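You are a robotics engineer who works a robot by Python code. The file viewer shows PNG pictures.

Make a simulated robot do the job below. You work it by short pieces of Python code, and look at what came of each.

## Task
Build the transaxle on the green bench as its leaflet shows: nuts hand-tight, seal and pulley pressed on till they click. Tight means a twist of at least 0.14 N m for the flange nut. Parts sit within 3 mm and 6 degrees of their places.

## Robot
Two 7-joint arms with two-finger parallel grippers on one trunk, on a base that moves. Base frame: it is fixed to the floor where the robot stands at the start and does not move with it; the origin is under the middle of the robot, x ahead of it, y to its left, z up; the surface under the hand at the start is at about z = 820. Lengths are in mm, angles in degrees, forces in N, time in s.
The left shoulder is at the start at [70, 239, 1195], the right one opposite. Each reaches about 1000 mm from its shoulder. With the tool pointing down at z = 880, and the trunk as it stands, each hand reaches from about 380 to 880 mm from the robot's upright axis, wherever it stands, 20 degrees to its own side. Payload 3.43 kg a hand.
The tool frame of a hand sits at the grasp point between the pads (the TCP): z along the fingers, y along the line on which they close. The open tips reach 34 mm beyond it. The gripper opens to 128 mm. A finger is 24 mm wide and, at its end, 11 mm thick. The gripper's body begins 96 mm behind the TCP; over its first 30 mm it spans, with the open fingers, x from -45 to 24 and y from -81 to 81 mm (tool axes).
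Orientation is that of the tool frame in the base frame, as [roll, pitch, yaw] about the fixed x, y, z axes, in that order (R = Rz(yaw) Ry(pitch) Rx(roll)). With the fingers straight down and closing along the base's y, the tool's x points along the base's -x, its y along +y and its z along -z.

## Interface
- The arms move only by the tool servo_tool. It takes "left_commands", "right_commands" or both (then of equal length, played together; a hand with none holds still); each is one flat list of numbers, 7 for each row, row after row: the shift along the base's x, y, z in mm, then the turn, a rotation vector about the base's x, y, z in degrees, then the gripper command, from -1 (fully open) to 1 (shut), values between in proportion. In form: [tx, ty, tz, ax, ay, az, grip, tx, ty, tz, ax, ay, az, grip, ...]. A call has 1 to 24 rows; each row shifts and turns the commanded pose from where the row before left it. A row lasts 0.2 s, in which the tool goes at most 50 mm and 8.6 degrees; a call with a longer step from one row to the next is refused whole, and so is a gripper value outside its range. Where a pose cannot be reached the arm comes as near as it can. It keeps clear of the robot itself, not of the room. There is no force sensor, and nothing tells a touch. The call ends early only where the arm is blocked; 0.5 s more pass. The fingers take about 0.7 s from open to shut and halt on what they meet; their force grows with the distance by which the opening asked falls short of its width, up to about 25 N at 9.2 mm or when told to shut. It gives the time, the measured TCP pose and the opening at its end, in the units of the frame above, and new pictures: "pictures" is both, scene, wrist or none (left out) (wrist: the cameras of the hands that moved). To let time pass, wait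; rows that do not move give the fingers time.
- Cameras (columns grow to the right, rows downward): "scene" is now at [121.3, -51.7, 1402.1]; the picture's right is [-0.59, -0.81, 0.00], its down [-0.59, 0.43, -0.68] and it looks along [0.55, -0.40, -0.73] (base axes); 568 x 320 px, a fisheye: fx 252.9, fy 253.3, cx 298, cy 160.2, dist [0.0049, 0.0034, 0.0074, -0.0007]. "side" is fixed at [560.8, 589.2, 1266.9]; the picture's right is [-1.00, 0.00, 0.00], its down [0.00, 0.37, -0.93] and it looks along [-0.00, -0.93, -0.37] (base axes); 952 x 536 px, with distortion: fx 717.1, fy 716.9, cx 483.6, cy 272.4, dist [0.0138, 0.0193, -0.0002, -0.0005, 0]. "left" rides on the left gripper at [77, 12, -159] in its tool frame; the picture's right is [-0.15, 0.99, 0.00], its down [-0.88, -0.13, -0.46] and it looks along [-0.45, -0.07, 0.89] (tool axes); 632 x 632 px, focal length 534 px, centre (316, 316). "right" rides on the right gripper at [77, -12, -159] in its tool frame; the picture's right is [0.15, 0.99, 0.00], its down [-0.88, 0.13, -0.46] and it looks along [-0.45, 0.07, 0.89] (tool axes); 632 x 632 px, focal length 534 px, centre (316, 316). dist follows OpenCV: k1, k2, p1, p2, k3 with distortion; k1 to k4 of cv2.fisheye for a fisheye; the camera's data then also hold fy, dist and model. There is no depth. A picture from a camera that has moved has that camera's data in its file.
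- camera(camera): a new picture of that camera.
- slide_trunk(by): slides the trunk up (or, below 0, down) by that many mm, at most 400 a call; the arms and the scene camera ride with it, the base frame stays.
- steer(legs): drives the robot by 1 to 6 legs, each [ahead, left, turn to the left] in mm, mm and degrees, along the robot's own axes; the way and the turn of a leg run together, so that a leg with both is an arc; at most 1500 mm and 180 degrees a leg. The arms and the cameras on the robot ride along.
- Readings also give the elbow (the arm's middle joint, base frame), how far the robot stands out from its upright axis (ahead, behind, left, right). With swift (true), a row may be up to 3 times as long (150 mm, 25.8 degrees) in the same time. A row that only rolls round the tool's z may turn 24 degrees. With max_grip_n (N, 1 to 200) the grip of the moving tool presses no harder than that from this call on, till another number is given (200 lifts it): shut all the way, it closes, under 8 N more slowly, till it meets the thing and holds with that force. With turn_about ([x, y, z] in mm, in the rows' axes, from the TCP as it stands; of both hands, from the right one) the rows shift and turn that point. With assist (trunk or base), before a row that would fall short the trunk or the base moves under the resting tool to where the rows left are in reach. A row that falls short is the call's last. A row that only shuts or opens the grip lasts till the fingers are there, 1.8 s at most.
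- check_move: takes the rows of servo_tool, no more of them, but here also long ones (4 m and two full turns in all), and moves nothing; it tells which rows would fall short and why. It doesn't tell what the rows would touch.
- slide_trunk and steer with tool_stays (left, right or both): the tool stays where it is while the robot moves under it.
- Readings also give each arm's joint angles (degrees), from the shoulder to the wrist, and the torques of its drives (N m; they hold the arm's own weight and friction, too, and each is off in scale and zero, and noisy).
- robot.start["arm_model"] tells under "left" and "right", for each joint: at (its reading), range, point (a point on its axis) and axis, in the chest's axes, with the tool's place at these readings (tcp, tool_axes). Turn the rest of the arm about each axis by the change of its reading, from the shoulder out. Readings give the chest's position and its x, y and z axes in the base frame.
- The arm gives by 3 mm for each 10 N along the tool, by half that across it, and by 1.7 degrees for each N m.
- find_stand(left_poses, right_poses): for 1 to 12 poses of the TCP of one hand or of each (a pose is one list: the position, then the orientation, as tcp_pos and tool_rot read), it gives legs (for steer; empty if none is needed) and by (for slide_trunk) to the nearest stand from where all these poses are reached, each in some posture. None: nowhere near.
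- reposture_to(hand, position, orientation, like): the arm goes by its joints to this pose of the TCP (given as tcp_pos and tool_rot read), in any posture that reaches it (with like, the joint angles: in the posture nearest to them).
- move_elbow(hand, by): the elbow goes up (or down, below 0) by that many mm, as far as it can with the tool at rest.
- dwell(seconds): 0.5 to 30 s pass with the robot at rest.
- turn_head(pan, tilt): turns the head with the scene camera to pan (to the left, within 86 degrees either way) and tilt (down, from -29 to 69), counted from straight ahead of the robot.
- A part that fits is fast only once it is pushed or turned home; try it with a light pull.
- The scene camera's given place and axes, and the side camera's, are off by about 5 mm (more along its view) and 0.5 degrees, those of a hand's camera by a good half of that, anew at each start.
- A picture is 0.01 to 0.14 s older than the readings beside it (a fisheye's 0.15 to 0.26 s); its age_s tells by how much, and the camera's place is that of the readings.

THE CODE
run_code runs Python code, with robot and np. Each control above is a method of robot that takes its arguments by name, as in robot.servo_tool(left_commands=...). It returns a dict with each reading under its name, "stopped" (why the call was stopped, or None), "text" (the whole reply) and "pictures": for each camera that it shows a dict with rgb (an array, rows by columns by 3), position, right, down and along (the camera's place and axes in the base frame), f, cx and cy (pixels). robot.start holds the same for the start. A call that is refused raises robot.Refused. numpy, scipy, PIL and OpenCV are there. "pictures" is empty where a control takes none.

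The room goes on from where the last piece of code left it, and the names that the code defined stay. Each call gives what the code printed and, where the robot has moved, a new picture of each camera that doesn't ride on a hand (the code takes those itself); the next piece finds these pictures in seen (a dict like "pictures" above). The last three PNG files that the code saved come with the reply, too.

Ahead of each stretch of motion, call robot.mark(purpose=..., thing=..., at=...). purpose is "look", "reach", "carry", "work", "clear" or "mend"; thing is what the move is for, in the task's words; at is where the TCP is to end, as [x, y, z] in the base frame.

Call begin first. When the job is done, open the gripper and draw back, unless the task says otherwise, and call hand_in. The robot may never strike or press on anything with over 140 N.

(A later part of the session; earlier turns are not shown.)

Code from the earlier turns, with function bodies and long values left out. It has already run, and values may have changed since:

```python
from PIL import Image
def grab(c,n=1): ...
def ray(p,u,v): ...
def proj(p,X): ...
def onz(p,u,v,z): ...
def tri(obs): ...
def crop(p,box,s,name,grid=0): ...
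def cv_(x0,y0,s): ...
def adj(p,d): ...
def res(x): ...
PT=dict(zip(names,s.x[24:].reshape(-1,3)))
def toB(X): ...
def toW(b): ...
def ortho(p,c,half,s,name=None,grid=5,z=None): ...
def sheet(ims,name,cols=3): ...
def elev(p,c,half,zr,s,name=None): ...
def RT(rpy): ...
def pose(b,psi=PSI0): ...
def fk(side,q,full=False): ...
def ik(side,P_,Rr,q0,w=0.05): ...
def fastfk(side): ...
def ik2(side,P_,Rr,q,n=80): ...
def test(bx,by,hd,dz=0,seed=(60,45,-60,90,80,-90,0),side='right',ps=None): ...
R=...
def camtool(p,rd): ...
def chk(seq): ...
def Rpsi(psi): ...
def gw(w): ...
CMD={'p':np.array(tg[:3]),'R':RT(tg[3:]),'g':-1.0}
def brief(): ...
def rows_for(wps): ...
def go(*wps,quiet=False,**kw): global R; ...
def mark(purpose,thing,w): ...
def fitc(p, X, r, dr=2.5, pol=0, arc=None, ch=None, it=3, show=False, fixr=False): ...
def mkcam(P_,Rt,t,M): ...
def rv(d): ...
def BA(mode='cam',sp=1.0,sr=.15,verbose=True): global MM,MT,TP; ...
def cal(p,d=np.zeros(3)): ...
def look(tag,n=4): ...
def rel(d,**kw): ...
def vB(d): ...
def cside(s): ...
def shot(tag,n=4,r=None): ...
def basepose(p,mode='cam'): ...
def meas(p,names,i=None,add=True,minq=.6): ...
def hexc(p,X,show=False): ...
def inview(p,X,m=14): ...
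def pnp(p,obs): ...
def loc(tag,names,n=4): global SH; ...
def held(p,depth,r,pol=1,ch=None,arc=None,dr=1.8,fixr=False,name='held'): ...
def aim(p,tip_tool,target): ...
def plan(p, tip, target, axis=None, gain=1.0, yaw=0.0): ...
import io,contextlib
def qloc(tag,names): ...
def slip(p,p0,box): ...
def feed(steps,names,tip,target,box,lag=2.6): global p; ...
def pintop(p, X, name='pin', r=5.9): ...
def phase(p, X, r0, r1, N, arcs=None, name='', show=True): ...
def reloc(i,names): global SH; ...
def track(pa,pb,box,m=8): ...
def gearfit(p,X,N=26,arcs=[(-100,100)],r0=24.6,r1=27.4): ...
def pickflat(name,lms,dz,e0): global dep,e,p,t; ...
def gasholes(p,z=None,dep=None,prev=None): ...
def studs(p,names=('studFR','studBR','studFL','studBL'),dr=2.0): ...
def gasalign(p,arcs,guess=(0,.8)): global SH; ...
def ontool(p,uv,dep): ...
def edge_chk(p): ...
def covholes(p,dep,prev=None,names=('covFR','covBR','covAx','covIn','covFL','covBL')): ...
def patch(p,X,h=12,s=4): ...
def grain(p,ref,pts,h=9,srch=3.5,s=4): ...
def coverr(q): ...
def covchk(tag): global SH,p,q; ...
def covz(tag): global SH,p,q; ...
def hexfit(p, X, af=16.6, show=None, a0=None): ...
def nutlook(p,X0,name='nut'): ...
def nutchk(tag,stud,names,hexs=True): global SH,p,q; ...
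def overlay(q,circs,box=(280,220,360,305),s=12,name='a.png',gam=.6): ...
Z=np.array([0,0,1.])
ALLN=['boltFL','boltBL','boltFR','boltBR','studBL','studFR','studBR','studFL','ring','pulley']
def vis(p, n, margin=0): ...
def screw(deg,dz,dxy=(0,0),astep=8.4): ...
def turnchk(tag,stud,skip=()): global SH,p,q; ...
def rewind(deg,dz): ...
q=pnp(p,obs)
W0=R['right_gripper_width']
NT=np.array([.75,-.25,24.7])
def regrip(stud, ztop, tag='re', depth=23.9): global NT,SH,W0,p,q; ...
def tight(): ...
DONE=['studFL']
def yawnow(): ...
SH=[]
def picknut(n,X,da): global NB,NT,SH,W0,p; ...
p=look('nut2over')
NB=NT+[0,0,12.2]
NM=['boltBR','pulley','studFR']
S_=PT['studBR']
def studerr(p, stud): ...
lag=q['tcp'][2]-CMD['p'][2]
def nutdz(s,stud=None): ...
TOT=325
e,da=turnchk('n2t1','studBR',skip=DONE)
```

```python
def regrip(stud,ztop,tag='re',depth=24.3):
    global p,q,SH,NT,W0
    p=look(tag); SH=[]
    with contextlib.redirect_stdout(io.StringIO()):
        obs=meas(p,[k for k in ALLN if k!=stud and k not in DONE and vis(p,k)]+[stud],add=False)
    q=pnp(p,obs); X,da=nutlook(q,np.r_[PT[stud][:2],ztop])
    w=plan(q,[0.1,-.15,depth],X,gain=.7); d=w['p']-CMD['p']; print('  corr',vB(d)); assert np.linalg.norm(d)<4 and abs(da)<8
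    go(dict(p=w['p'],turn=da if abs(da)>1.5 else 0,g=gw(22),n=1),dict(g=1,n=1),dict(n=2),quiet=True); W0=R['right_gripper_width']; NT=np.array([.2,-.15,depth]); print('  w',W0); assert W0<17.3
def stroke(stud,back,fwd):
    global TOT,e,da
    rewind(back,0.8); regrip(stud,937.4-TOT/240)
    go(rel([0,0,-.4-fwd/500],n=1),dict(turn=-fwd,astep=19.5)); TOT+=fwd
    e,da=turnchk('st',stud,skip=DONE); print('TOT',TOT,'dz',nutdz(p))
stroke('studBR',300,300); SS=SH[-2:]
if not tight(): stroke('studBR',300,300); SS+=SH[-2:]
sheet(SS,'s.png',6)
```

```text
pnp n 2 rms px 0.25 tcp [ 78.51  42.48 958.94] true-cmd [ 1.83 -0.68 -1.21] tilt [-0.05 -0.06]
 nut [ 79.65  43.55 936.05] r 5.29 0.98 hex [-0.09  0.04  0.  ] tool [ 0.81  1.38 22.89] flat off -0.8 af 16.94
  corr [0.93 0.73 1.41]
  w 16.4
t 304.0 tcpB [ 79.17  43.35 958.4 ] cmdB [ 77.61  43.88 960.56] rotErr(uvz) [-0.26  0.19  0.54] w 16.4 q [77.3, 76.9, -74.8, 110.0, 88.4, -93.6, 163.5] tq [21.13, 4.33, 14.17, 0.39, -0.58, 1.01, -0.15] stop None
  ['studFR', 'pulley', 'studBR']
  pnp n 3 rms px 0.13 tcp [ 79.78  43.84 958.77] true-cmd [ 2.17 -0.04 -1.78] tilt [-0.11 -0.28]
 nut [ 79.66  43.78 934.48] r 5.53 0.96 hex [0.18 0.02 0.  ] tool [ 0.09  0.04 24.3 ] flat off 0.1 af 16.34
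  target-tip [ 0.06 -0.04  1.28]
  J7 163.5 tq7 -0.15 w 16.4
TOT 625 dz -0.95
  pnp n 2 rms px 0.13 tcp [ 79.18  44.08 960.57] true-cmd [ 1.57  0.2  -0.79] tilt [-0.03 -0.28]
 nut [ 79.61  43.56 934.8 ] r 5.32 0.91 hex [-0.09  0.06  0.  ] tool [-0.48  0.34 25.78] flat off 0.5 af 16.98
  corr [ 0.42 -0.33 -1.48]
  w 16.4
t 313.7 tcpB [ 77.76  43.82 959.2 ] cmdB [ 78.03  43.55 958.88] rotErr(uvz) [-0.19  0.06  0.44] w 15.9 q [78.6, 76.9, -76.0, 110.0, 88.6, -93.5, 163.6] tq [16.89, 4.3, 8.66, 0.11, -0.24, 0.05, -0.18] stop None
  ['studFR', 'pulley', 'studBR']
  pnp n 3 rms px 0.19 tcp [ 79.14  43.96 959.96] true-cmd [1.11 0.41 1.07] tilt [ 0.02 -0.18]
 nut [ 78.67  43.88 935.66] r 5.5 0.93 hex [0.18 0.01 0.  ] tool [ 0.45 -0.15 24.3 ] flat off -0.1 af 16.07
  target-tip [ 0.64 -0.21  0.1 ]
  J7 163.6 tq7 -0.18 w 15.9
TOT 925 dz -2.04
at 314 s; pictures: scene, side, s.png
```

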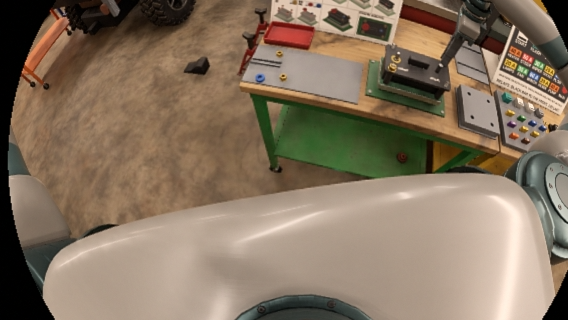

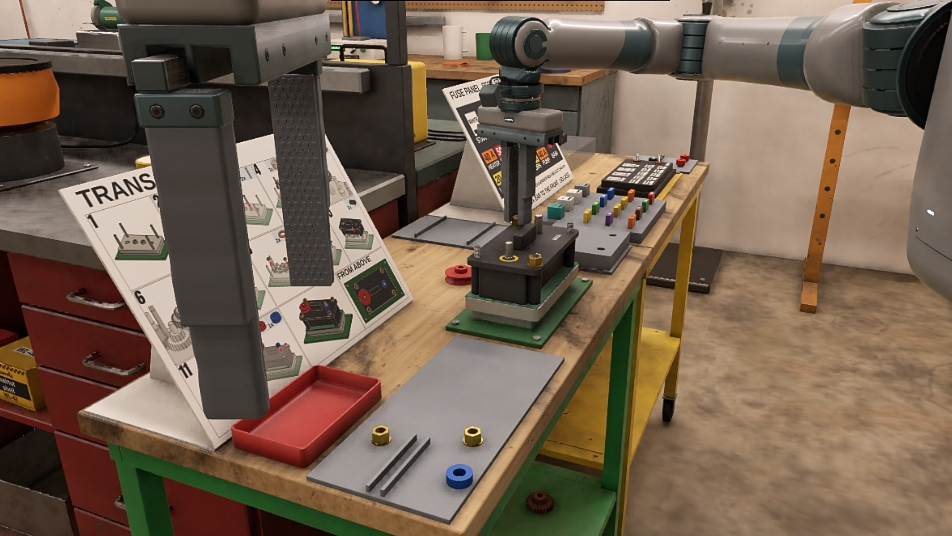

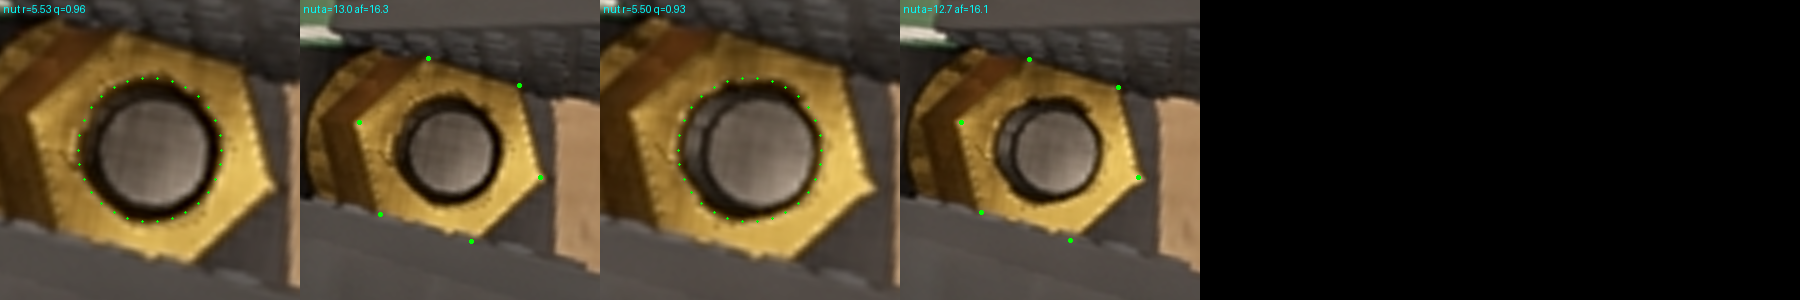

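```python
def finish(stud,first=90,step=22):
    global TOT,e,da
    rewind(240,0.0); regrip(stud,937.4-TOT/240)
    go(rel([0,0,-.5],n=1),dict(turn=-first,astep=16)); TOT+=first
    e,da=turnchk('fin',stud,skip=DONE); print('TOT',TOT,'dz',nutdz(p)); SS=SH[-1:]
    while abs(da)<7 and R['right_joint angles'][6]<168-step:
        go(dict(turn=-step)); TOT+=step
        e,da=turnchk('fin',stud,skip=DONE); print('TOT',TOT,'dz',nutdz(p)); SS+=SH[-1:]
    sheet(SS,'s.png',6)
finish('studBR')
```

```text
pnp n 5 rms px 0.3 tcp [ 78.8   43.92 959.64] true-cmd [0.76 0.37 0.76] tilt [-0.05  0.02]
 nut [ 79.62  43.72 933.55] r 5.54 0.91 hex [ 0.16 -0.16  0.  ] tool [ 0.48  0.73 26.1 ] flat off -2.0 af 16.69
  corr [ 0.61 -0.27 -1.8 ]
  w 16.5
t 320.3 tcpB [ 78.52  42.85 958.4 ] cmdB [ 78.64  43.28 956.59] rotErr(uvz) [ 0.2  -0.23  0.85] w 16.5 q [79.5, 77.0, -76.8, 110.2, 88.5, -93.5, 15.5] tq [14.01, 2.06, 8.06, 0.8, 0.11, 0.48, -0.08] stop None
  ['boltBR', 'studFR', 'ring', 'studBR']
  pnp n 4 rms px 0.17 tcp [ 79.07  43.57 958.92] true-cmd [0.43 0.29 2.33] tilt [0.15 0.22]
 nut [ 79.83  43.26 934.62] r 5.49 0.96 hex [-0.02 -0.21  0.  ] tool [ 0.76 -0.26 24.3 ] flat off 0.8 af 16.12
  target-tip [ 0.17 -0.02  1.13]
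  J7 15.5 tq7 -0.08 w 16.5
TOT 1015 dz -2.0
t 321.5 tcpB [ 78.38  42.9  958.3 ] cmdB [ 78.64  43.28 956.59] rotErr(uvz) [ 0.03 -0.09  0.55] w 16.5 q [78.7, 76.9, -75.8, 110.2, 88.4, -93.8, 37.7] tq [14.62, 2.26, 7.4, 0.25, 0.14, 0.52, -0.24] stop None
  ['boltBR', 'studFR', 'studBR']
  pnp n 3 rms px 0.1 tcp [ 79.3   43.72 959.05] true-cmd [0.66 0.44 2.47] tilt [0.08 0.11]
 nut [ 79.74  43.14 934.75] r 5.47 1.0 hex [ 0.1  -0.27  0.  ] tool [ 0.72 -0.19 24.3 ] flat off -0.4 af 16.09
  target-tip [ 0.01 -0.03  1.  ]
  J7 37.7 tq7 -0.24 w 16.5
TOT 1037 dz -2.01
t 322.5 tcpB [ 78.4   44.11 959.  ] cmdB [ 78.64  43.28 956.59] rotErr(uvz) [-0.01 -0.2   0.85] w 16.5 q [77.9, 76.8, -74.9, 110.1, 88.3, -94.1, 59.3] tq [14.59, 3.53, 6.85, -0.22, -0.23, 0.13, -0.2] stop None
  ['boltBR', 'studBR']
  pnp n 2 rms px 0.1 tcp [ 79.28  44.29 957.88] true-cmd [0.63 1.01 1.29] tilt [0.19 0.06]
 nut [ 79.48  43.56 933.58] r 5.48 1.0 hex [-0.05 -0.27  0.  ] tool [ 0.75 -0.16 24.3 ] flat off 0.3 af 16.13
  target-tip [ 0.06 -0.51  2.17]
  J7 59.3 tq7 -0.2 w 16.5
TOT 1059 dz -2.19
t 323.7 tcpB [ 78.36  44.2  959.  ] cmdB [ 78.64  43.28 956.59] rotErr(uvz) [-0.04 -0.31  0.95] w 16.5 q [79.3, 76.9, -76.6, 110.0, 88.6, -93.6, 81.2] tq [14.02, 3.67, 7.36, -0.35, -0.09, 0.47, 0.05] stop None
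  ['studFR', 'studBR']
  pnp n 2 rms px 0.08 tcp [ 79.4   43.82 959.02] true-cmd [0.76 0.54 2.43] tilt [0.3  0.03]
 nut [ 79.37  43.08 934.72] r 5.47 1.0 hex [-0.1 -0.2  0. ] tool [ 0.75 -0.17 24.3 ] flat off 0.8 af 16.07
  target-tip [-0.03  0.01  1.03]
  J7 81.2 tq7 0.05 w 16.5
TOT 1081 dz -2.24
t 324.8 tcpB [ 78.5   44.37 958.6 ] cmdB [ 78.64  43.28 956.59] rotErr(uvz) [-0.15 -0.14  1.35] w 17.5 q [78.4, 76.8, -75.6, 109.9, 88.6, -93.8, 102.7] tq [14.47, 4.71, 7.48, -0.17, -0.14, 0.3, 0.08] stop None
  ['studFR', 'pulley', 'studBR']
  pnp n 3 rms px 0.26 tcp [ 79.63  44.   958.65] true-cmd [0.98 0.72 2.07] tilt [ 0.15 -0.12]
 nut [ 79.19  43.27 934.35] r 5.49 0.97 hex [-0.09 -0.08  0.  ] tool [ 0.82 -0.14 24.3 ] flat off 9.3 af 16.55
  target-tip [-0.1 -0.1  1.4]
  J7 102.7 tq7 0.08 w 17.5
TOT 1103 dz -2.28
at 325 s; pictures: scene, side, s.png
```

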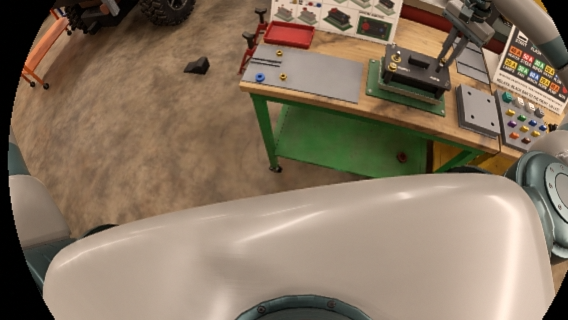

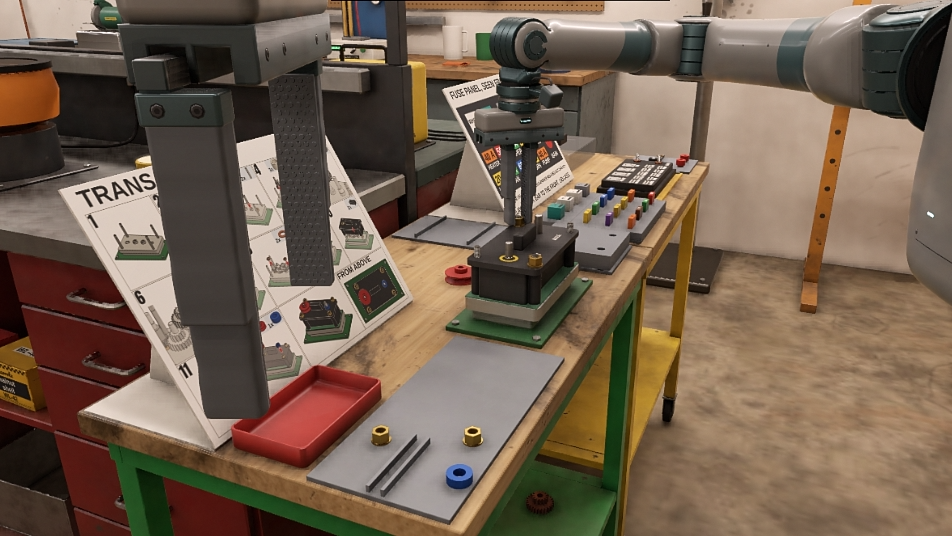

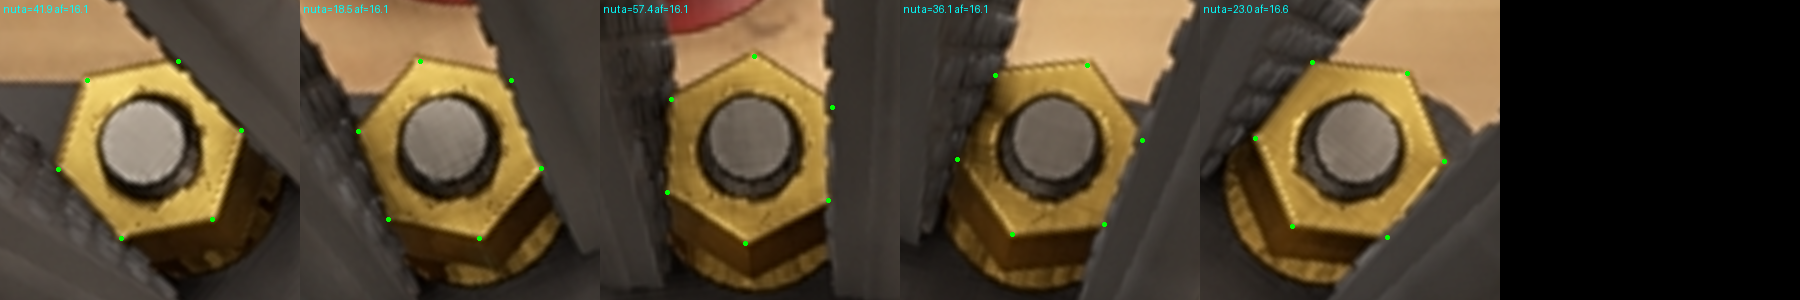

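```python
DONE=['studFL','studBR']
YAW=yawnow(); print(YAW)
N=toB(PT['nut3'])
mark('clear','flange nut',CMD['p']+[0,0,45])
go(rel([0,0,1.5],g=gw(32),n=1),rel([0,0,2],n=1),rel([-3,-1,48],n=2))
p=look('n2done'); crop(p,(250,170,400,320),7,'a.png',0)
mark('reach','flange nut',toW([N[0],N[1],863]))
tt=27.1-YAW
go(dict(p=toW([-160,-30,1003]),turn=tt*.55),dict(p=toW([N[0]+8,N[1]+2,945]),turn=tt*.38),dict(p=toW([N[0]-1,N[1]-.3,895]),turn=tt*.07,step=25))
p=look('nut3hov'); SH=[]
X,da=nutlook(p,PT['nut3'])
sheet(SH,'s.png',4)
```

```text
-137.65086584143077
t 326.4 tcpB [  76.48   42.5  1004.4 ] cmdB [  75.64   42.28 1004.59] rotErr(uvz) [-0.07  0.07  0.45] w 32.5 q [82.0, 76.3, -72.4, 109.9, 91.4, -99.6, 104.3] tq [16.51, 1.09, 8.62, -0.8, -0.03, 0.19, -0.25] stop None
t 332.2 tcpB [-358.58  -75.5   895.1 ] cmdB [-358.89  -75.66  895.  ] rotErr(uvz) [ 0.13 -0.04  0.5 ] w 32.5 q [78.5, 22.4, -83.7, 103.0, 79.6, -94.3, -14.2] tq [26.89, -0.01, 9.49, 1.76, -0.01, 0.24, -0.18] stop None
 nut [-357.3   -75.95  839.21] r 5.3 0.91 hex [0.25 0.04 0.  ] tool [ 0.56  0.88 55.52] flat off -0.5 af 16.42
at 332 s; pictures: scene, side, a.png, s.png
```

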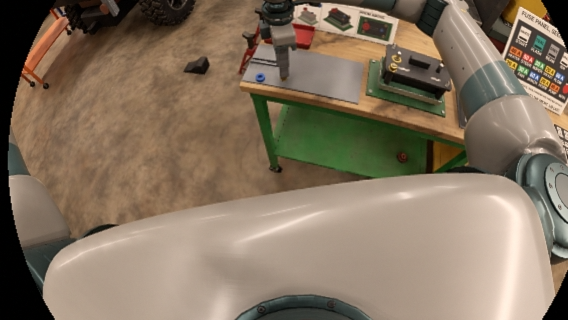

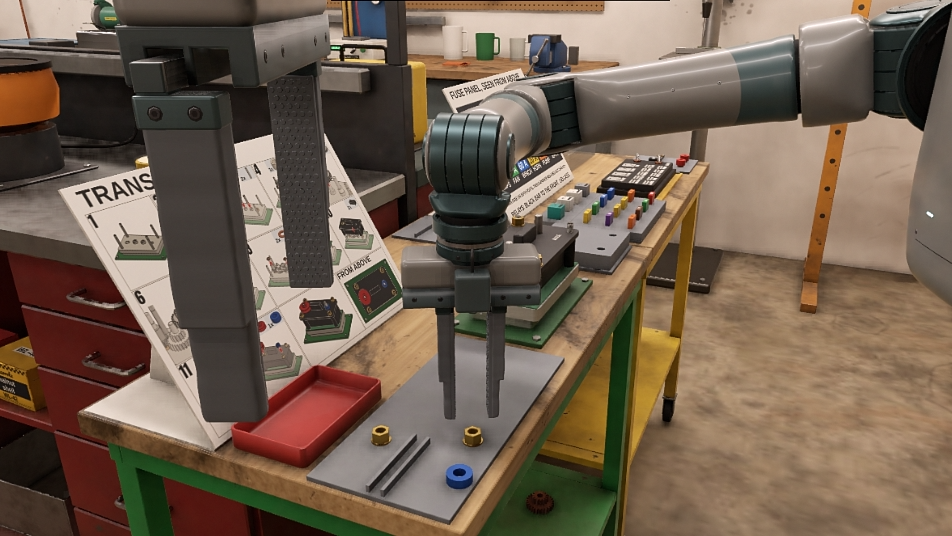

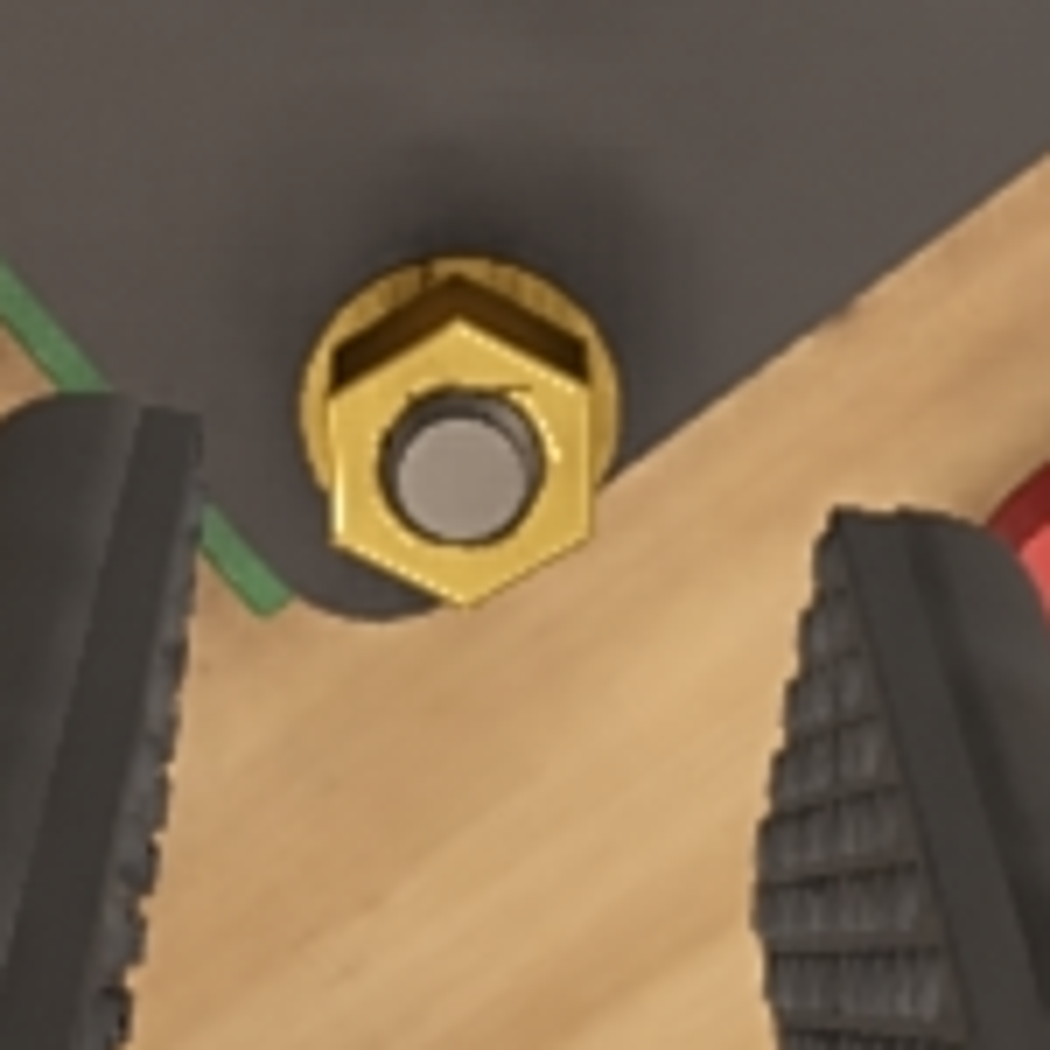

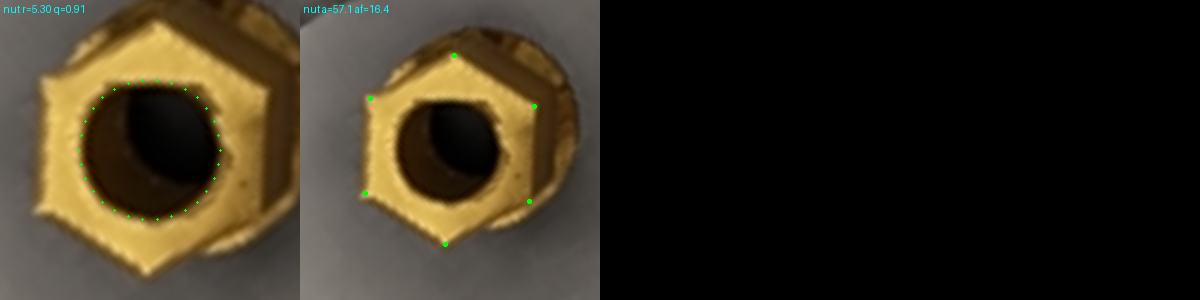

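```python
picknut('nut3',X,da)
S=toB(PT['studBL'])
mark('carry','flange nut',toW([S[0],S[1],960]))
tt=140-yawnow()
go(rel([0,0,15],n=1),dict(p=toW([-310,-55,960]),turn=tt*.22,step=45),dict(p=toW([-160,15,1000]),turn=tt*.5,step=45),dict(p=toW([S[0]-6,S[1]-2,994]),turn=tt*.28,step=35),dict(p=toW([S[0]-1.8,S[1]-.8,980]),n=2))
ALLN2=ALLN
p=look('nut3over'); NM=[k for k in ALLN if k not in DONE+['studBL'] and vis(p,k)]
e=nutchk('nut3over','studBL',NM)
sheet(SH,'s.png',7)
Image.fromarray(p['rgb'].astype(np.uint8)).resize((1264,1264),Image.LANCZOS).save('a.png')
```

```text
t 333.4 tcpB [-358.24  -76.77  864.4 ] cmdB [-358.08  -76.08  863.28] rotErr(uvz) [ 0.09 -0.18  0.58] w 28.3 q [76.1, 22.4, -85.8, 102.2, 76.9, -91.7, -14.2] tq [26.88, -0.74, 8.53, 1.2, -0.12, 0.3, -0.17] stop None
 nut [-357.44  -75.57  839.21] r 5.33 0.83 hex [0.21 0.13 0.  ] tool [-0.39 -0.65 24.84] flat off 0.3 af 16.65
t 335.5 tcpB [-357.43  -75.87  862.8 ] cmdB [-358.53  -75.87  862.24] rotErr(uvz) [0.   0.   0.48] w 16.5 q [76.0, 22.4, -85.7, 102.0, 76.9, -91.5, -14.5] tq [27.59, -0.57, 8.98, 2.26, -0.02, 0.16, -0.19] stop None
 nut [-357.93  -75.43  839.21] r 5.33 0.9 hex [ 0.39 -0.04  0.  ] tool [-0.15 -0.15 23.21] flat off 0.4 af 16.36
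t 339.8 tcpB [-76.43  44.3  981.4 ] cmdB [-78.38  43.65 980.  ] rotErr(uvz) [-0.2  -0.09  0.3 ] w 16.5 q [84.2, 58.5, -78.3, 108.8, 89.2, -97.3, -156.6] tq [22.95, 1.0, 8.63, 0.58, -0.12, 0.28, -0.16] stop None
  ['boltFL', 'boltBL', 'boltBR', 'pulley']
  pnp n 4 rms px 0.33 tcp [-75.81  44.81 980.92] true-cmd [2.56 1.16 0.92] tilt [ 0.15 -0.24]
 nut [-75.86  44.82 957.71] r 5.55 0.94 hex [0.06 0.03 0.  ] tool [ 0.15  0.01 23.21] flat off 0.4 af 16.5
  target-tip [-0.87 -0.01 -9.88]
at 340 s; pictures: scene, side, a.png
```

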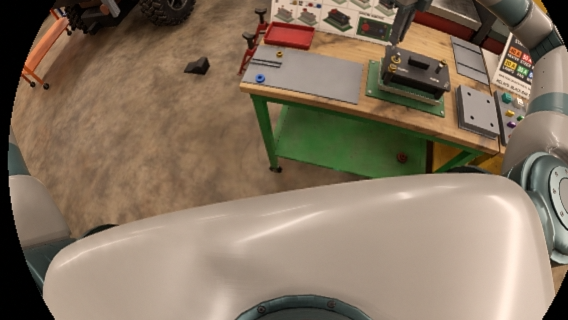

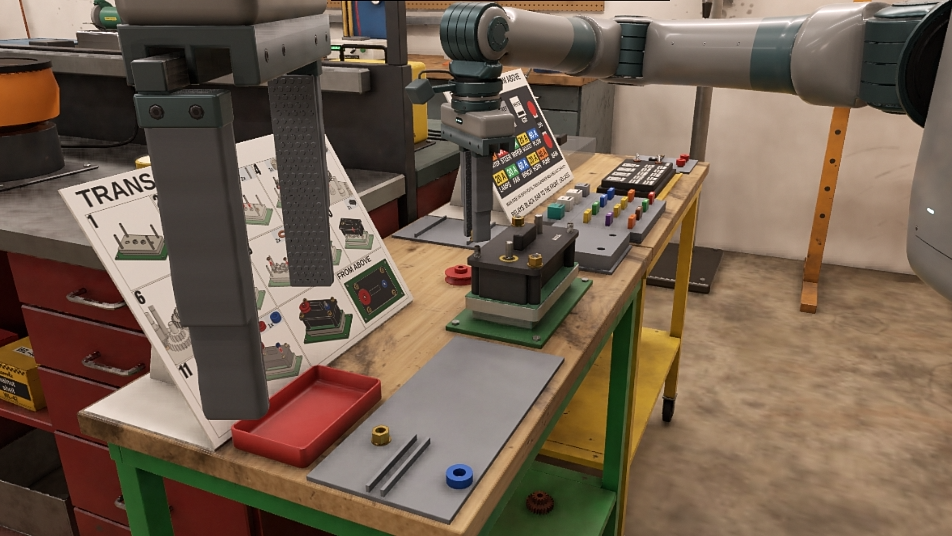

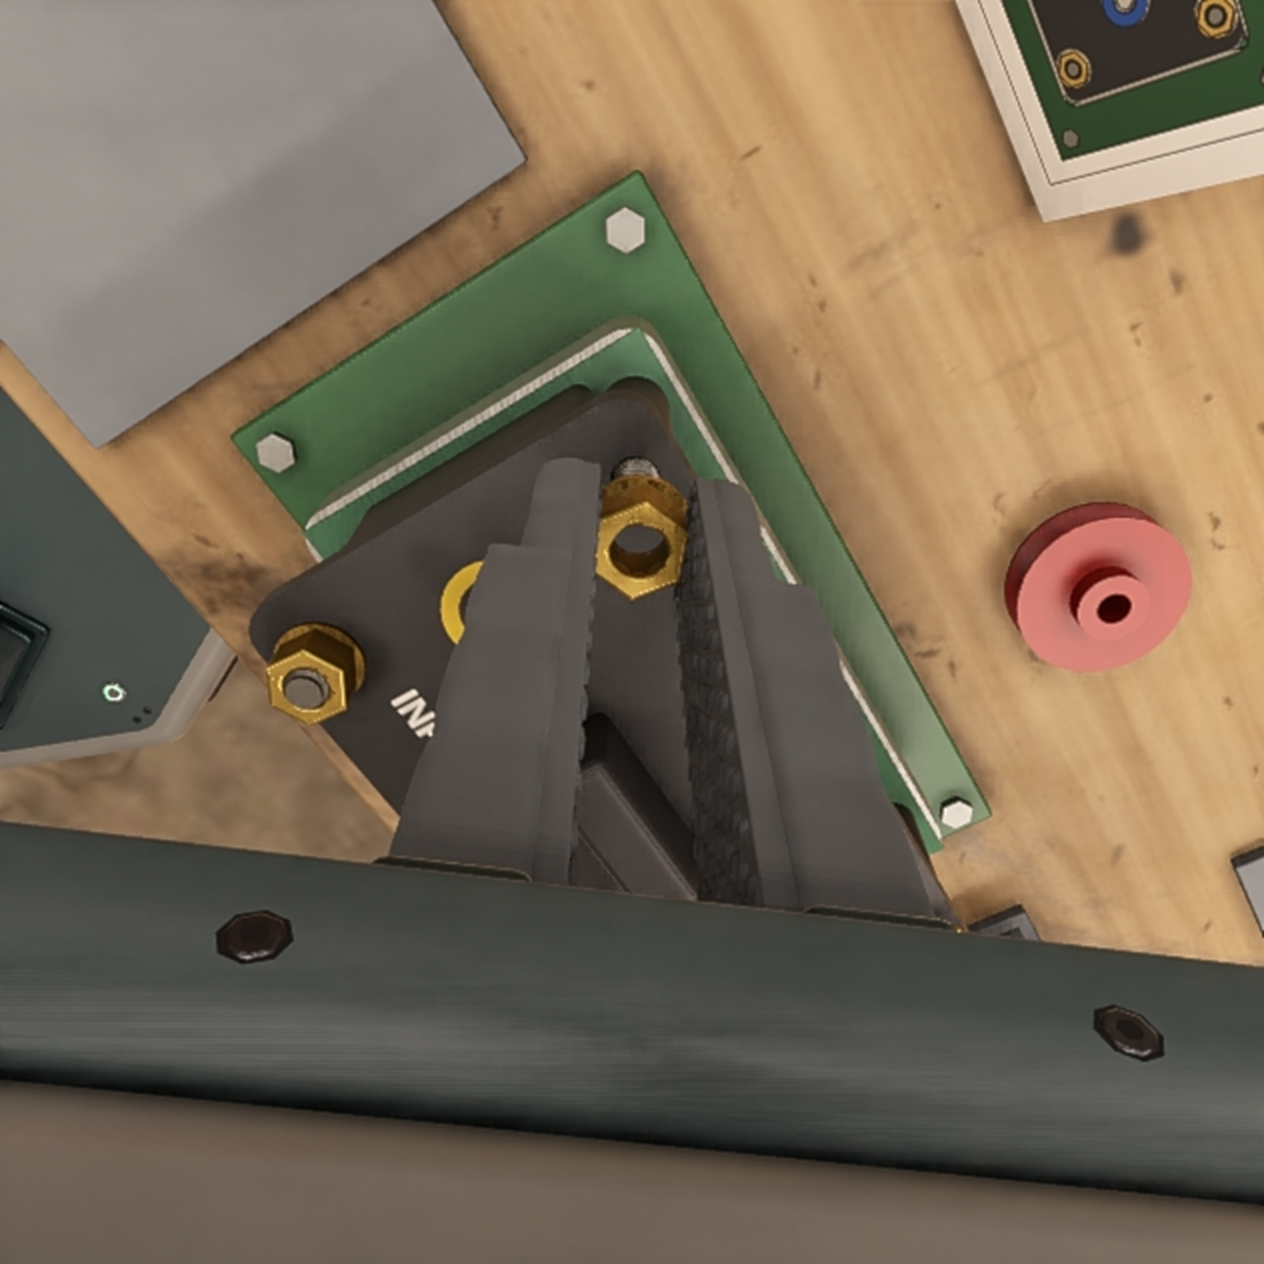

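```python
NT[:2]=[0.12,-0.05]; NB=NT+[0,0,12.2]; NM=NM+['studFL']; S_=PT['studBL']
go(rel([-0.6,0,-7.6],n=3)); e=nutchk('n3a','studBL',NM)
overlay(q,[(S_,3.95,'red'),(S_-15*Z,5.35,'cyan'),(q['tcp']+q['Rt']@NB,5.35,'lime'),(q['tcp']+q['Rt']@NT,5.4,'white')],name='a.png')
if np.hypot(*e[:2])<.9:
    go(rel([.6*e[0],.6*e[1],e[2]+.8],n=1),rel([.6*e[0],.6*e[1],e[2]-5],n=3)); e=nutchk('n3b','studBL',NM)
    if e[2]>3.5:
        go(rel([.6*e[0],.6*e[1],-(11.7-e[2])],n=3)); e=nutchk('n3c','studBL',NM); studerr(q,'studBL'); print('dz',nutdz(p))
overlay(q,[(S_,3.95,'red'),(q['tcp']+q['Rt']@NT,5.4,'white')],name='b.png')
```

```text
t 340.8 tcpB [-79.35  44.22 972.5 ] cmdB [-78.98  43.65 972.4 ] rotErr(uvz) [-0.13 -0.15  0.3 ] w 16.5 q [83.4, 58.3, -78.6, 109.0, 88.5, -96.6, -156.3] tq [22.38, 1.22, 8.32, 1.07, 0.0, 0.45, -0.13] stop None
  ['boltFL', 'boltBL', 'boltBR', 'pulley', 'studFL']
  pnp n 5 rms px 0.39 tcp [-78.53  43.76 972.73] true-cmd [0.45 0.12 0.33] tilt [ 0.23 -0.2 ]
 nut [-78.5   43.74 949.51] r 5.48 0.97 hex [0.03 0.08 0.  ] tool [ 0.09  0.   23.21] flat off 0.4 af 16.51
  target-tip [ 1.93  0.77 -1.68]
at 341 s; pictures: scene, side, a.png, b.png
```

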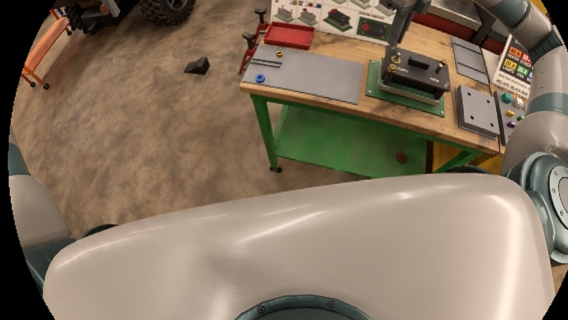

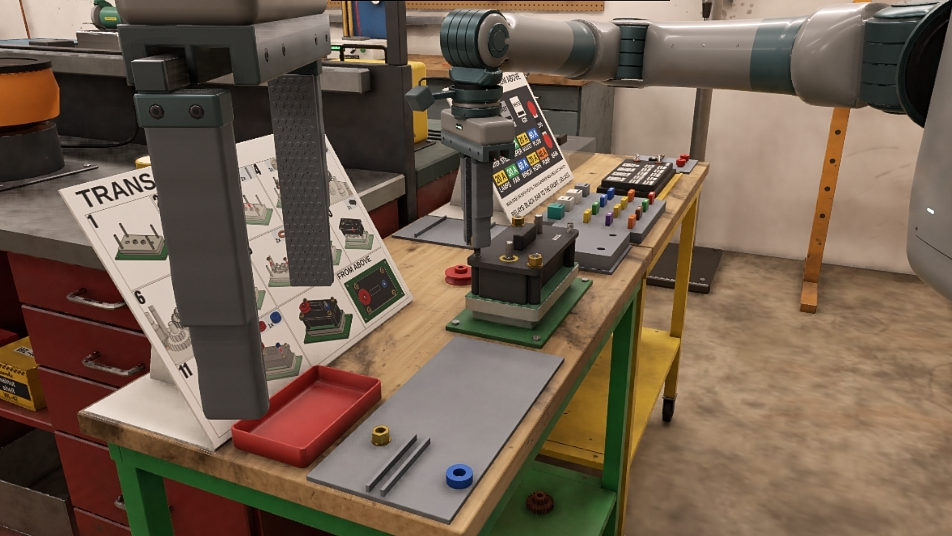

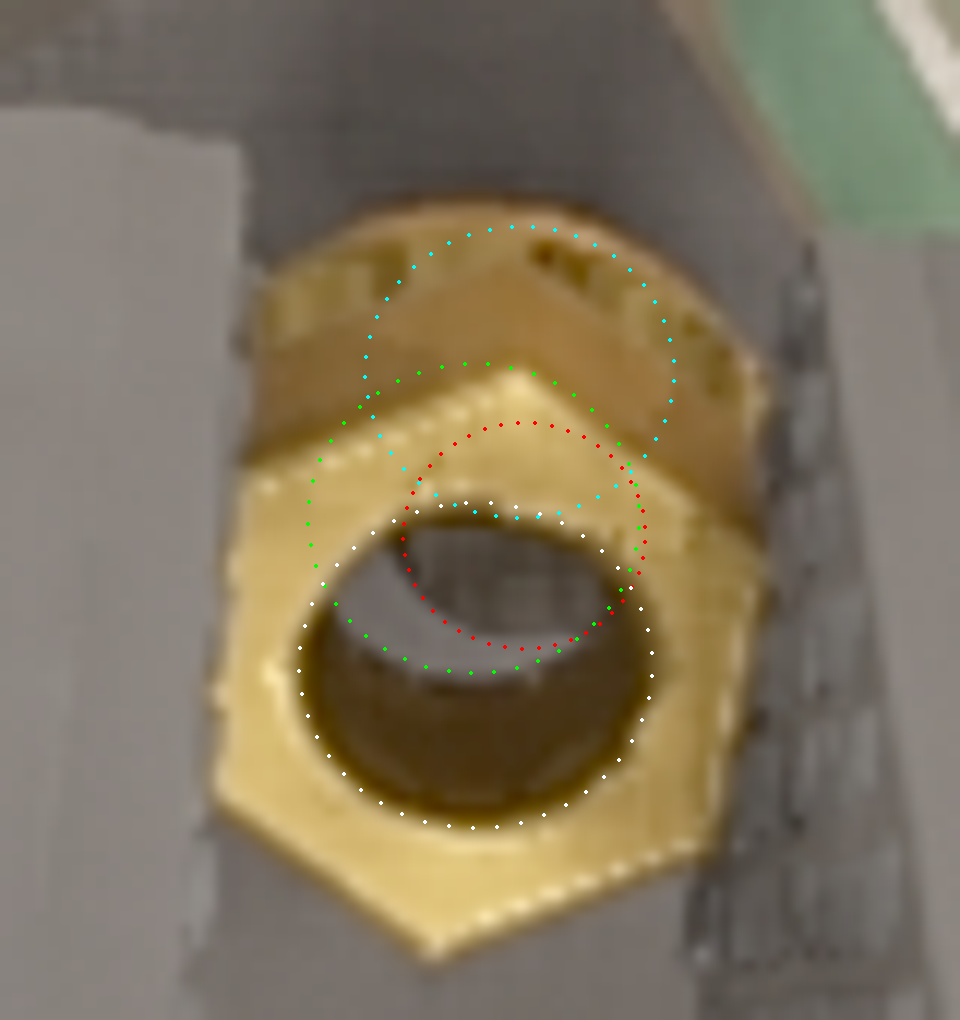

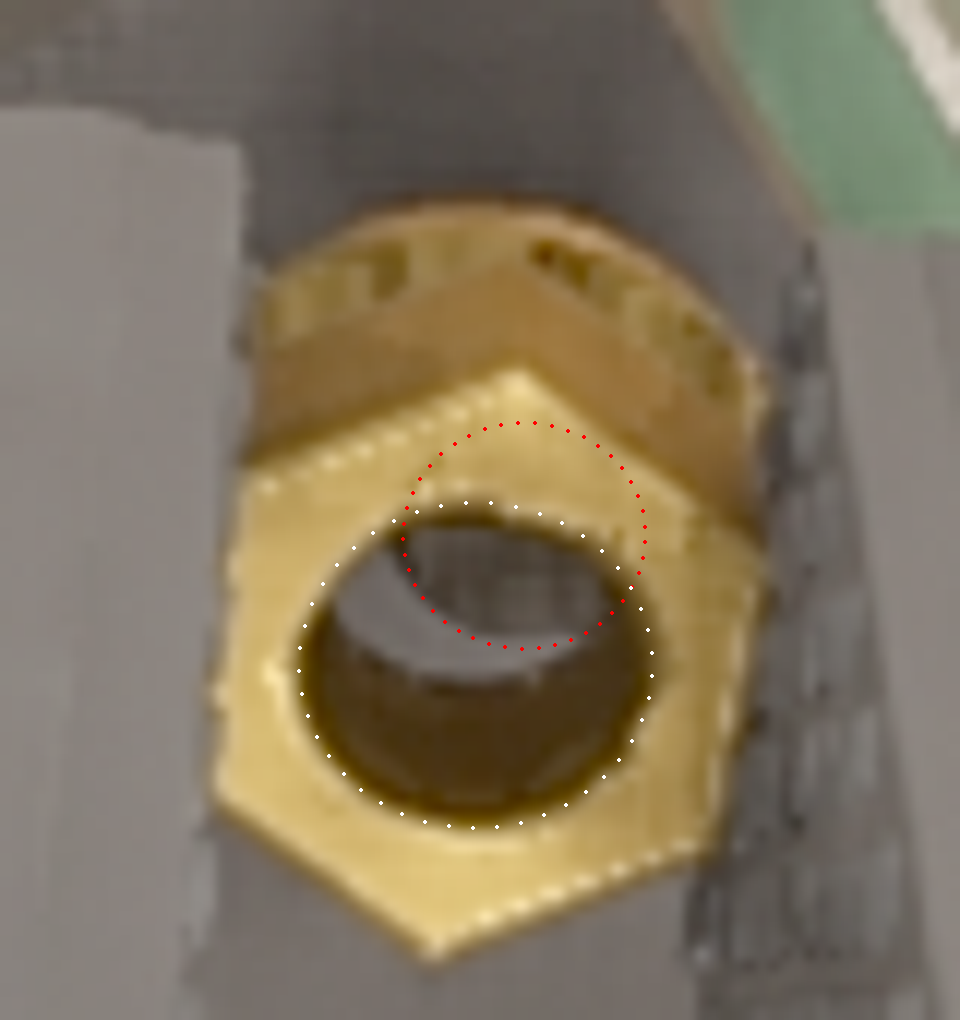

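```python
go(rel([1.2,0.7,0],n=2)); e=nutchk('n3a','studBL',NM)
overlay(q,[(S_,3.95,'red'),(S_-15*Z,5.35,'cyan'),(q['tcp']+q['Rt']@NB,5.35,'lime'),(q['tcp']+q['Rt']@NT,5.4,'white')],name='a.png')
def seatnut(stud):
    global e
    go(rel([.6*e[0],.6*e[1],e[2]+.6],n=1),rel([.6*e[0],.6*e[1],e[2]-5],n=3)); e=nutchk('nb',stud,NM)
    assert e[2]>3.5
    go(rel([.6*e[0],.6*e[1],-(11.7-e[2])],n=3)); e=nutchk('nc',stud,NM); studerr(q,stud); print('dz',nutdz(p))
    overlay(q,[(PT[stud],3.95,'red'),(q['tcp']+q['Rt']@NT,5.4,'white')],name='b.png')
if np.hypot(*e[:2])<.95: seatnut('studBL')
```

```text
t 341.3 tcpB [-77.56  44.13 973.2 ] cmdB [-77.78  44.35 972.4 ] rotErr(uvz) [-0.2  -0.09  0.3 ] w 16.5 q [83.3, 58.4, -78.6, 109.0, 88.5, -96.6, -156.5] tq [22.29, 1.74, 8.83, 0.24, -0.13, 0.31, -0.26] stop None
  ['boltFL', 'boltBL', 'boltBR', 'pulley', 'studFL']
  pnp n 5 rms px 0.38 tcp [-77.4   44.16 972.58] true-cmd [ 0.37 -0.18  0.18] tilt [ 0.17 -0.25]
 nut [-77.4   44.13 949.37] r 5.48 0.97 hex [0.03 0.07 0.  ] tool [ 0.09  0.01 23.21] flat off 0.4 af 16.51
  target-tip [ 0.84  0.4  -1.54]
t 342.5 tcpB [-76.8   44.14 967.8 ] cmdB [-77.27  44.58 965.86] rotErr(uvz) [-0.2  -0.09  0.3 ] w 16.5 q [82.7, 58.5, -78.7, 108.9, 88.0, -96.0, -156.7] tq [21.36, 1.72, 8.67, 1.22, -0.12, 0.45, -0.29] stop None
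  ['boltFL', 'boltBL', 'boltBR', 'pulley', 'studFL']
  pnp n 5 rms px 0.44 tcp [-76.23  44.86 966.33] true-cmd [1.04 0.28 0.47] tilt [ 0.19 -0.25]
 nut [-76.26  44.88 943.12] r 5.54 0.93 hex [0.07 0.01 0.  ] tool [ 0.16  0.03 23.21] flat off 0.4 af 16.51
  target-tip [-0.34 -0.3   4.71]
t 343.4 tcpB [-78.17  44.52 961.4 ] cmdB [-77.47  44.41 958.87] rotErr(uvz) [-0.13 -0.15  0.3 ] w 16.5 q [82.2, 58.4, -78.9, 108.9, 87.5, -95.6, -156.7] tq [20.51, 1.07, 8.19, 0.39, 0.23, 0.16, -0.31] stop None
  ['boltFL', 'boltBL', 'boltBR', 'pulley', 'studFL']
  pnp n 5 rms px 0.41 tcp [-76.77  44.87 960.87] true-cmd [0.7  0.47 1.99] tilt [ 0.22 -0.18]
 nut [-76.75  44.85 937.65] r 5.47 0.94 hex [0.02 0.07 0.  ] tool [ 0.09 -0.   23.21] flat off 0.2 af 16.47
  target-tip [ 0.18 -0.35 10.18]
  stud-axis [ 0.06 -0.15  0.  ] 1.0 depth 2.004862709433951
dz 1.73
at 343 s; pictures: scene, side, a.png, b.png
```

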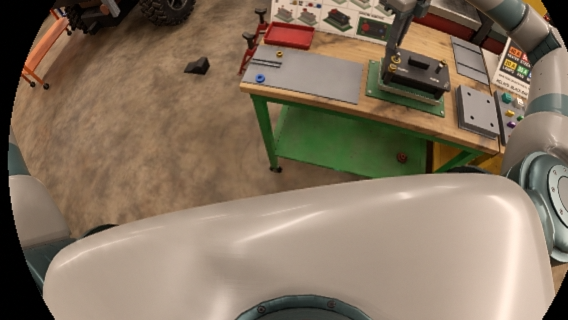

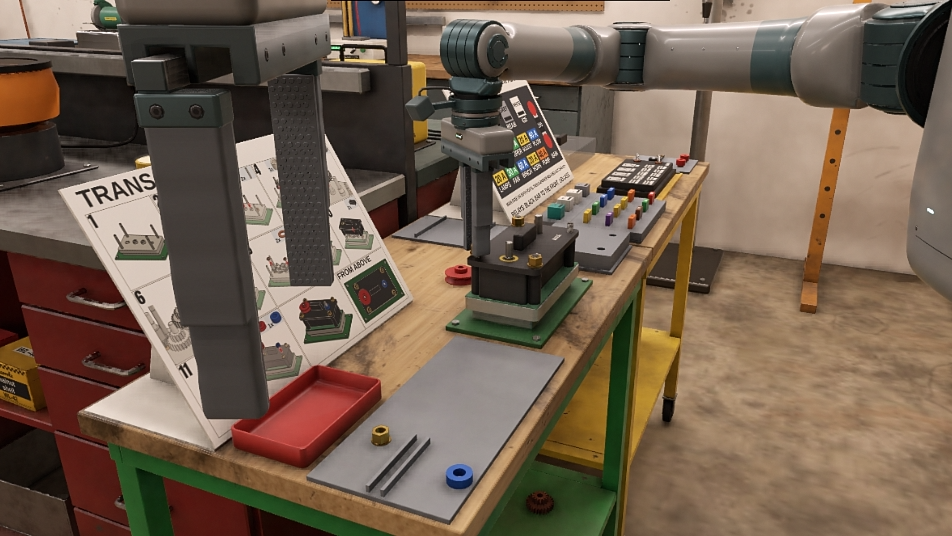

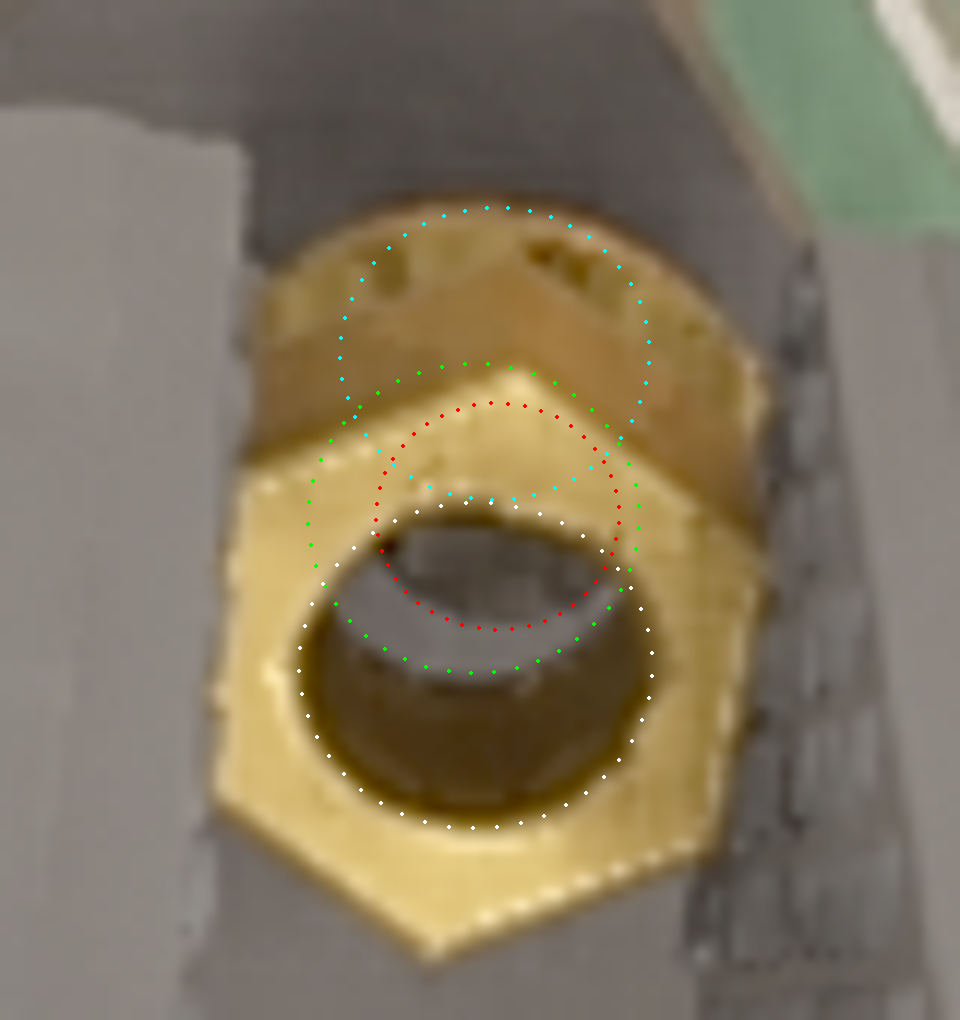

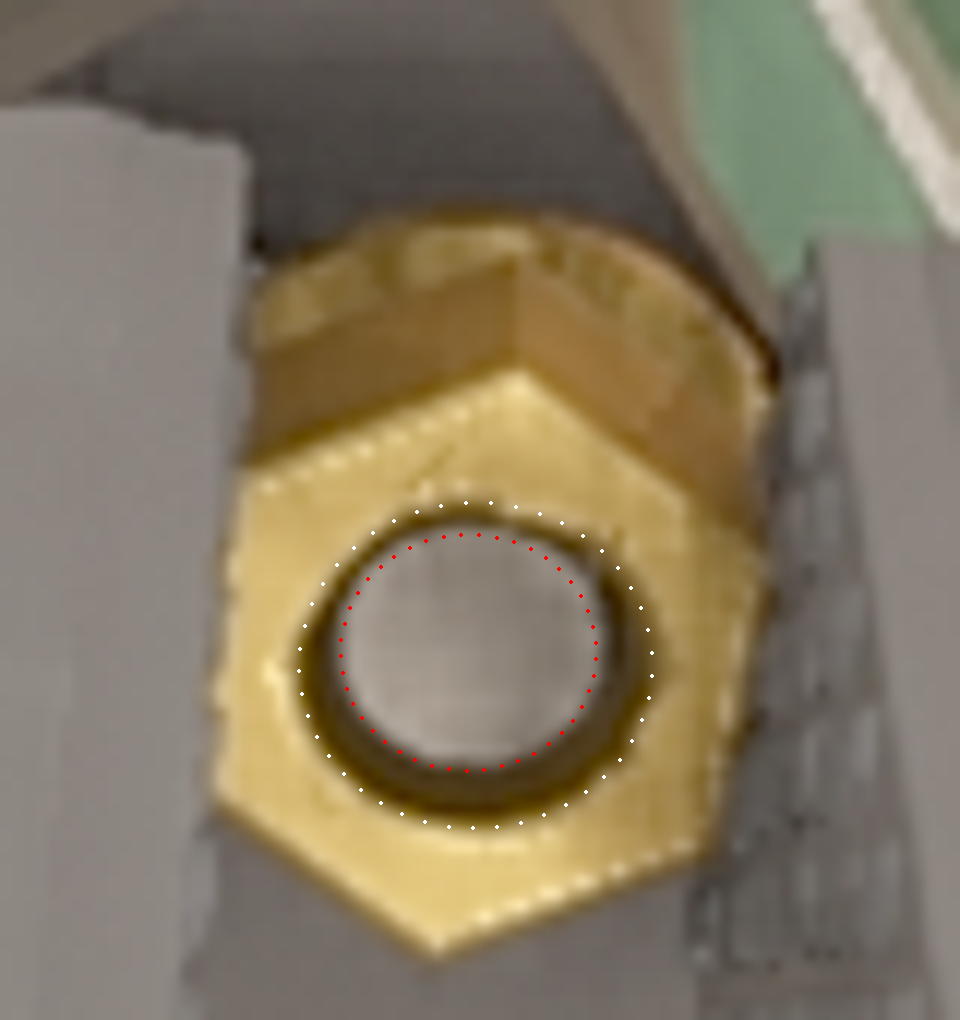

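```python
mark('work','flange nut',CMD['p']+[0,0,-3])
go(dict(turn=-320,astep=16)); TOT=320
e,da=turnchk('n3t1','studBL',skip=DONE); dz=nutdz(p); print('dz',dz); SS=SH[-2:]
assert dz<1.0 and not tight()
stroke('studBL',300,300); SS+=SH[-2:]
if not tight(): stroke('studBL',300,300); SS+=SH[-2:]
sheet(SS,'s.png',6)
```

```text
t 347.9 tcpB [-77.97  44.06 960.  ] cmdB [-77.47  44.41 958.87] rotErr(uvz) [-0.1 -0.   0.6] w 16.5 q [80.0, 58.3, -75.5, 109.0, 86.8, -97.2, 162.9] tq [21.6, 2.51, 9.19, 0.86, -0.06, 0.05, -0.2] stop None
  ['boltFL', 'boltBL', 'ring', 'studBL']
  pnp n 4 rms px 0.31 tcp [-76.61  44.66 959.67] true-cmd [0.86 0.25 0.8 ] tilt [ 0.1  -0.09]
 nut [-76.63  44.57 936.46] r 5.45 0.94 hex [-0.04  0.1   0.  ] tool [ 0.06 -0.05 23.21] flat off 0.4 af 16.46
  target-tip [ 0.12 -0.12 -0.83]
  J7 162.9 tq7 -0.2 w 16.5
dz 0.64
  pnp n 5 rms px 0.35 tcp [-76.55  44.56 960.43] true-cmd [0.92 0.16 0.75] tilt [0.03 0.02]
 nut [-76.49  44.59 936.07] r 5.41 0.92 hex [0.08 0.09 0.  ] tool [-0.01  0.05 24.36] flat off 0.2 af 16.85
  corr [ 0.16  0.01 -0.06]
  w 16.5
t 357.1 tcpB [-76.82  44.67 959.2 ] cmdB [-77.31  44.41 958.61] rotErr(uvz) [-0.1 -0.   0.5] w 16.5 q [79.6, 58.3, -75.3, 109.0, 86.6, -97.1, 163.0] tq [23.45, 2.59, 11.46, 0.1, -0.24, 0.06, -0.13] stop None
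  ['boltFL', 'boltBL', 'ring', 'studBL']
  pnp n 4 rms px 0.36 tcp [-76.51  44.65 958.83] true-cmd [0.8  0.24 0.22] tilt [ 0.06 -0.12]
 nut [-76.41  44.56 934.53] r 5.48 0.98 hex [0.   0.11 0.  ] tool [-0.08 -0.04 24.3 ] flat off -0.3 af 16.52
  target-tip [ 0.11 -0.    1.1 ]
  J7 163.0 tq7 -0.13 w 16.5
TOT 620 dz -0.72
  pnp n 5 rms px 0.33 tcp [-76.96  44.32 960.05] true-cmd [ 0.35 -0.09  0.63] tilt [ 0.27 -0.08]
 nut [-76.51  44.56 934.82] r 5.46 0.93 hex [0.06 0.04 0.  ] tool [ 0.07  0.42 25.23] flat off -0.1 af 16.85
  corr [ 0.36  0.18 -0.93]
  w 16.1
t 366.3 tcpB [-77.9   43.65 959.6 ] cmdB [-76.95  44.6  957.48] rotErr(uvz) [-0.2 -0.   1. ] w 16.1 q [79.9, 58.3, -75.7, 109.0, 86.7, -97.0, 162.7] tq [22.66, 2.77, 8.0, 1.15, -0.08, 0.12, -0.14] stop None
  ['boltFL', 'boltBL', 'ring', 'studBL']
  pnp n 4 rms px 0.35 tcp [-76.59  44.72 958.72] true-cmd [0.36 0.12 1.24] tilt [ 0.09 -0.15]
 nut [-76.9   44.56 934.42] r 5.51 0.98 hex [-0.01  0.13  0.  ] tool [ 0.34 -0.09 24.3 ] flat off -0.9 af 16.44
  target-tip [ 0.18 -0.06  1.21]
  J7 162.7 tq7 -0.14 w 16.1
TOT 920 dz -1.88
at 366 s; pictures: scene, side, s.png
```

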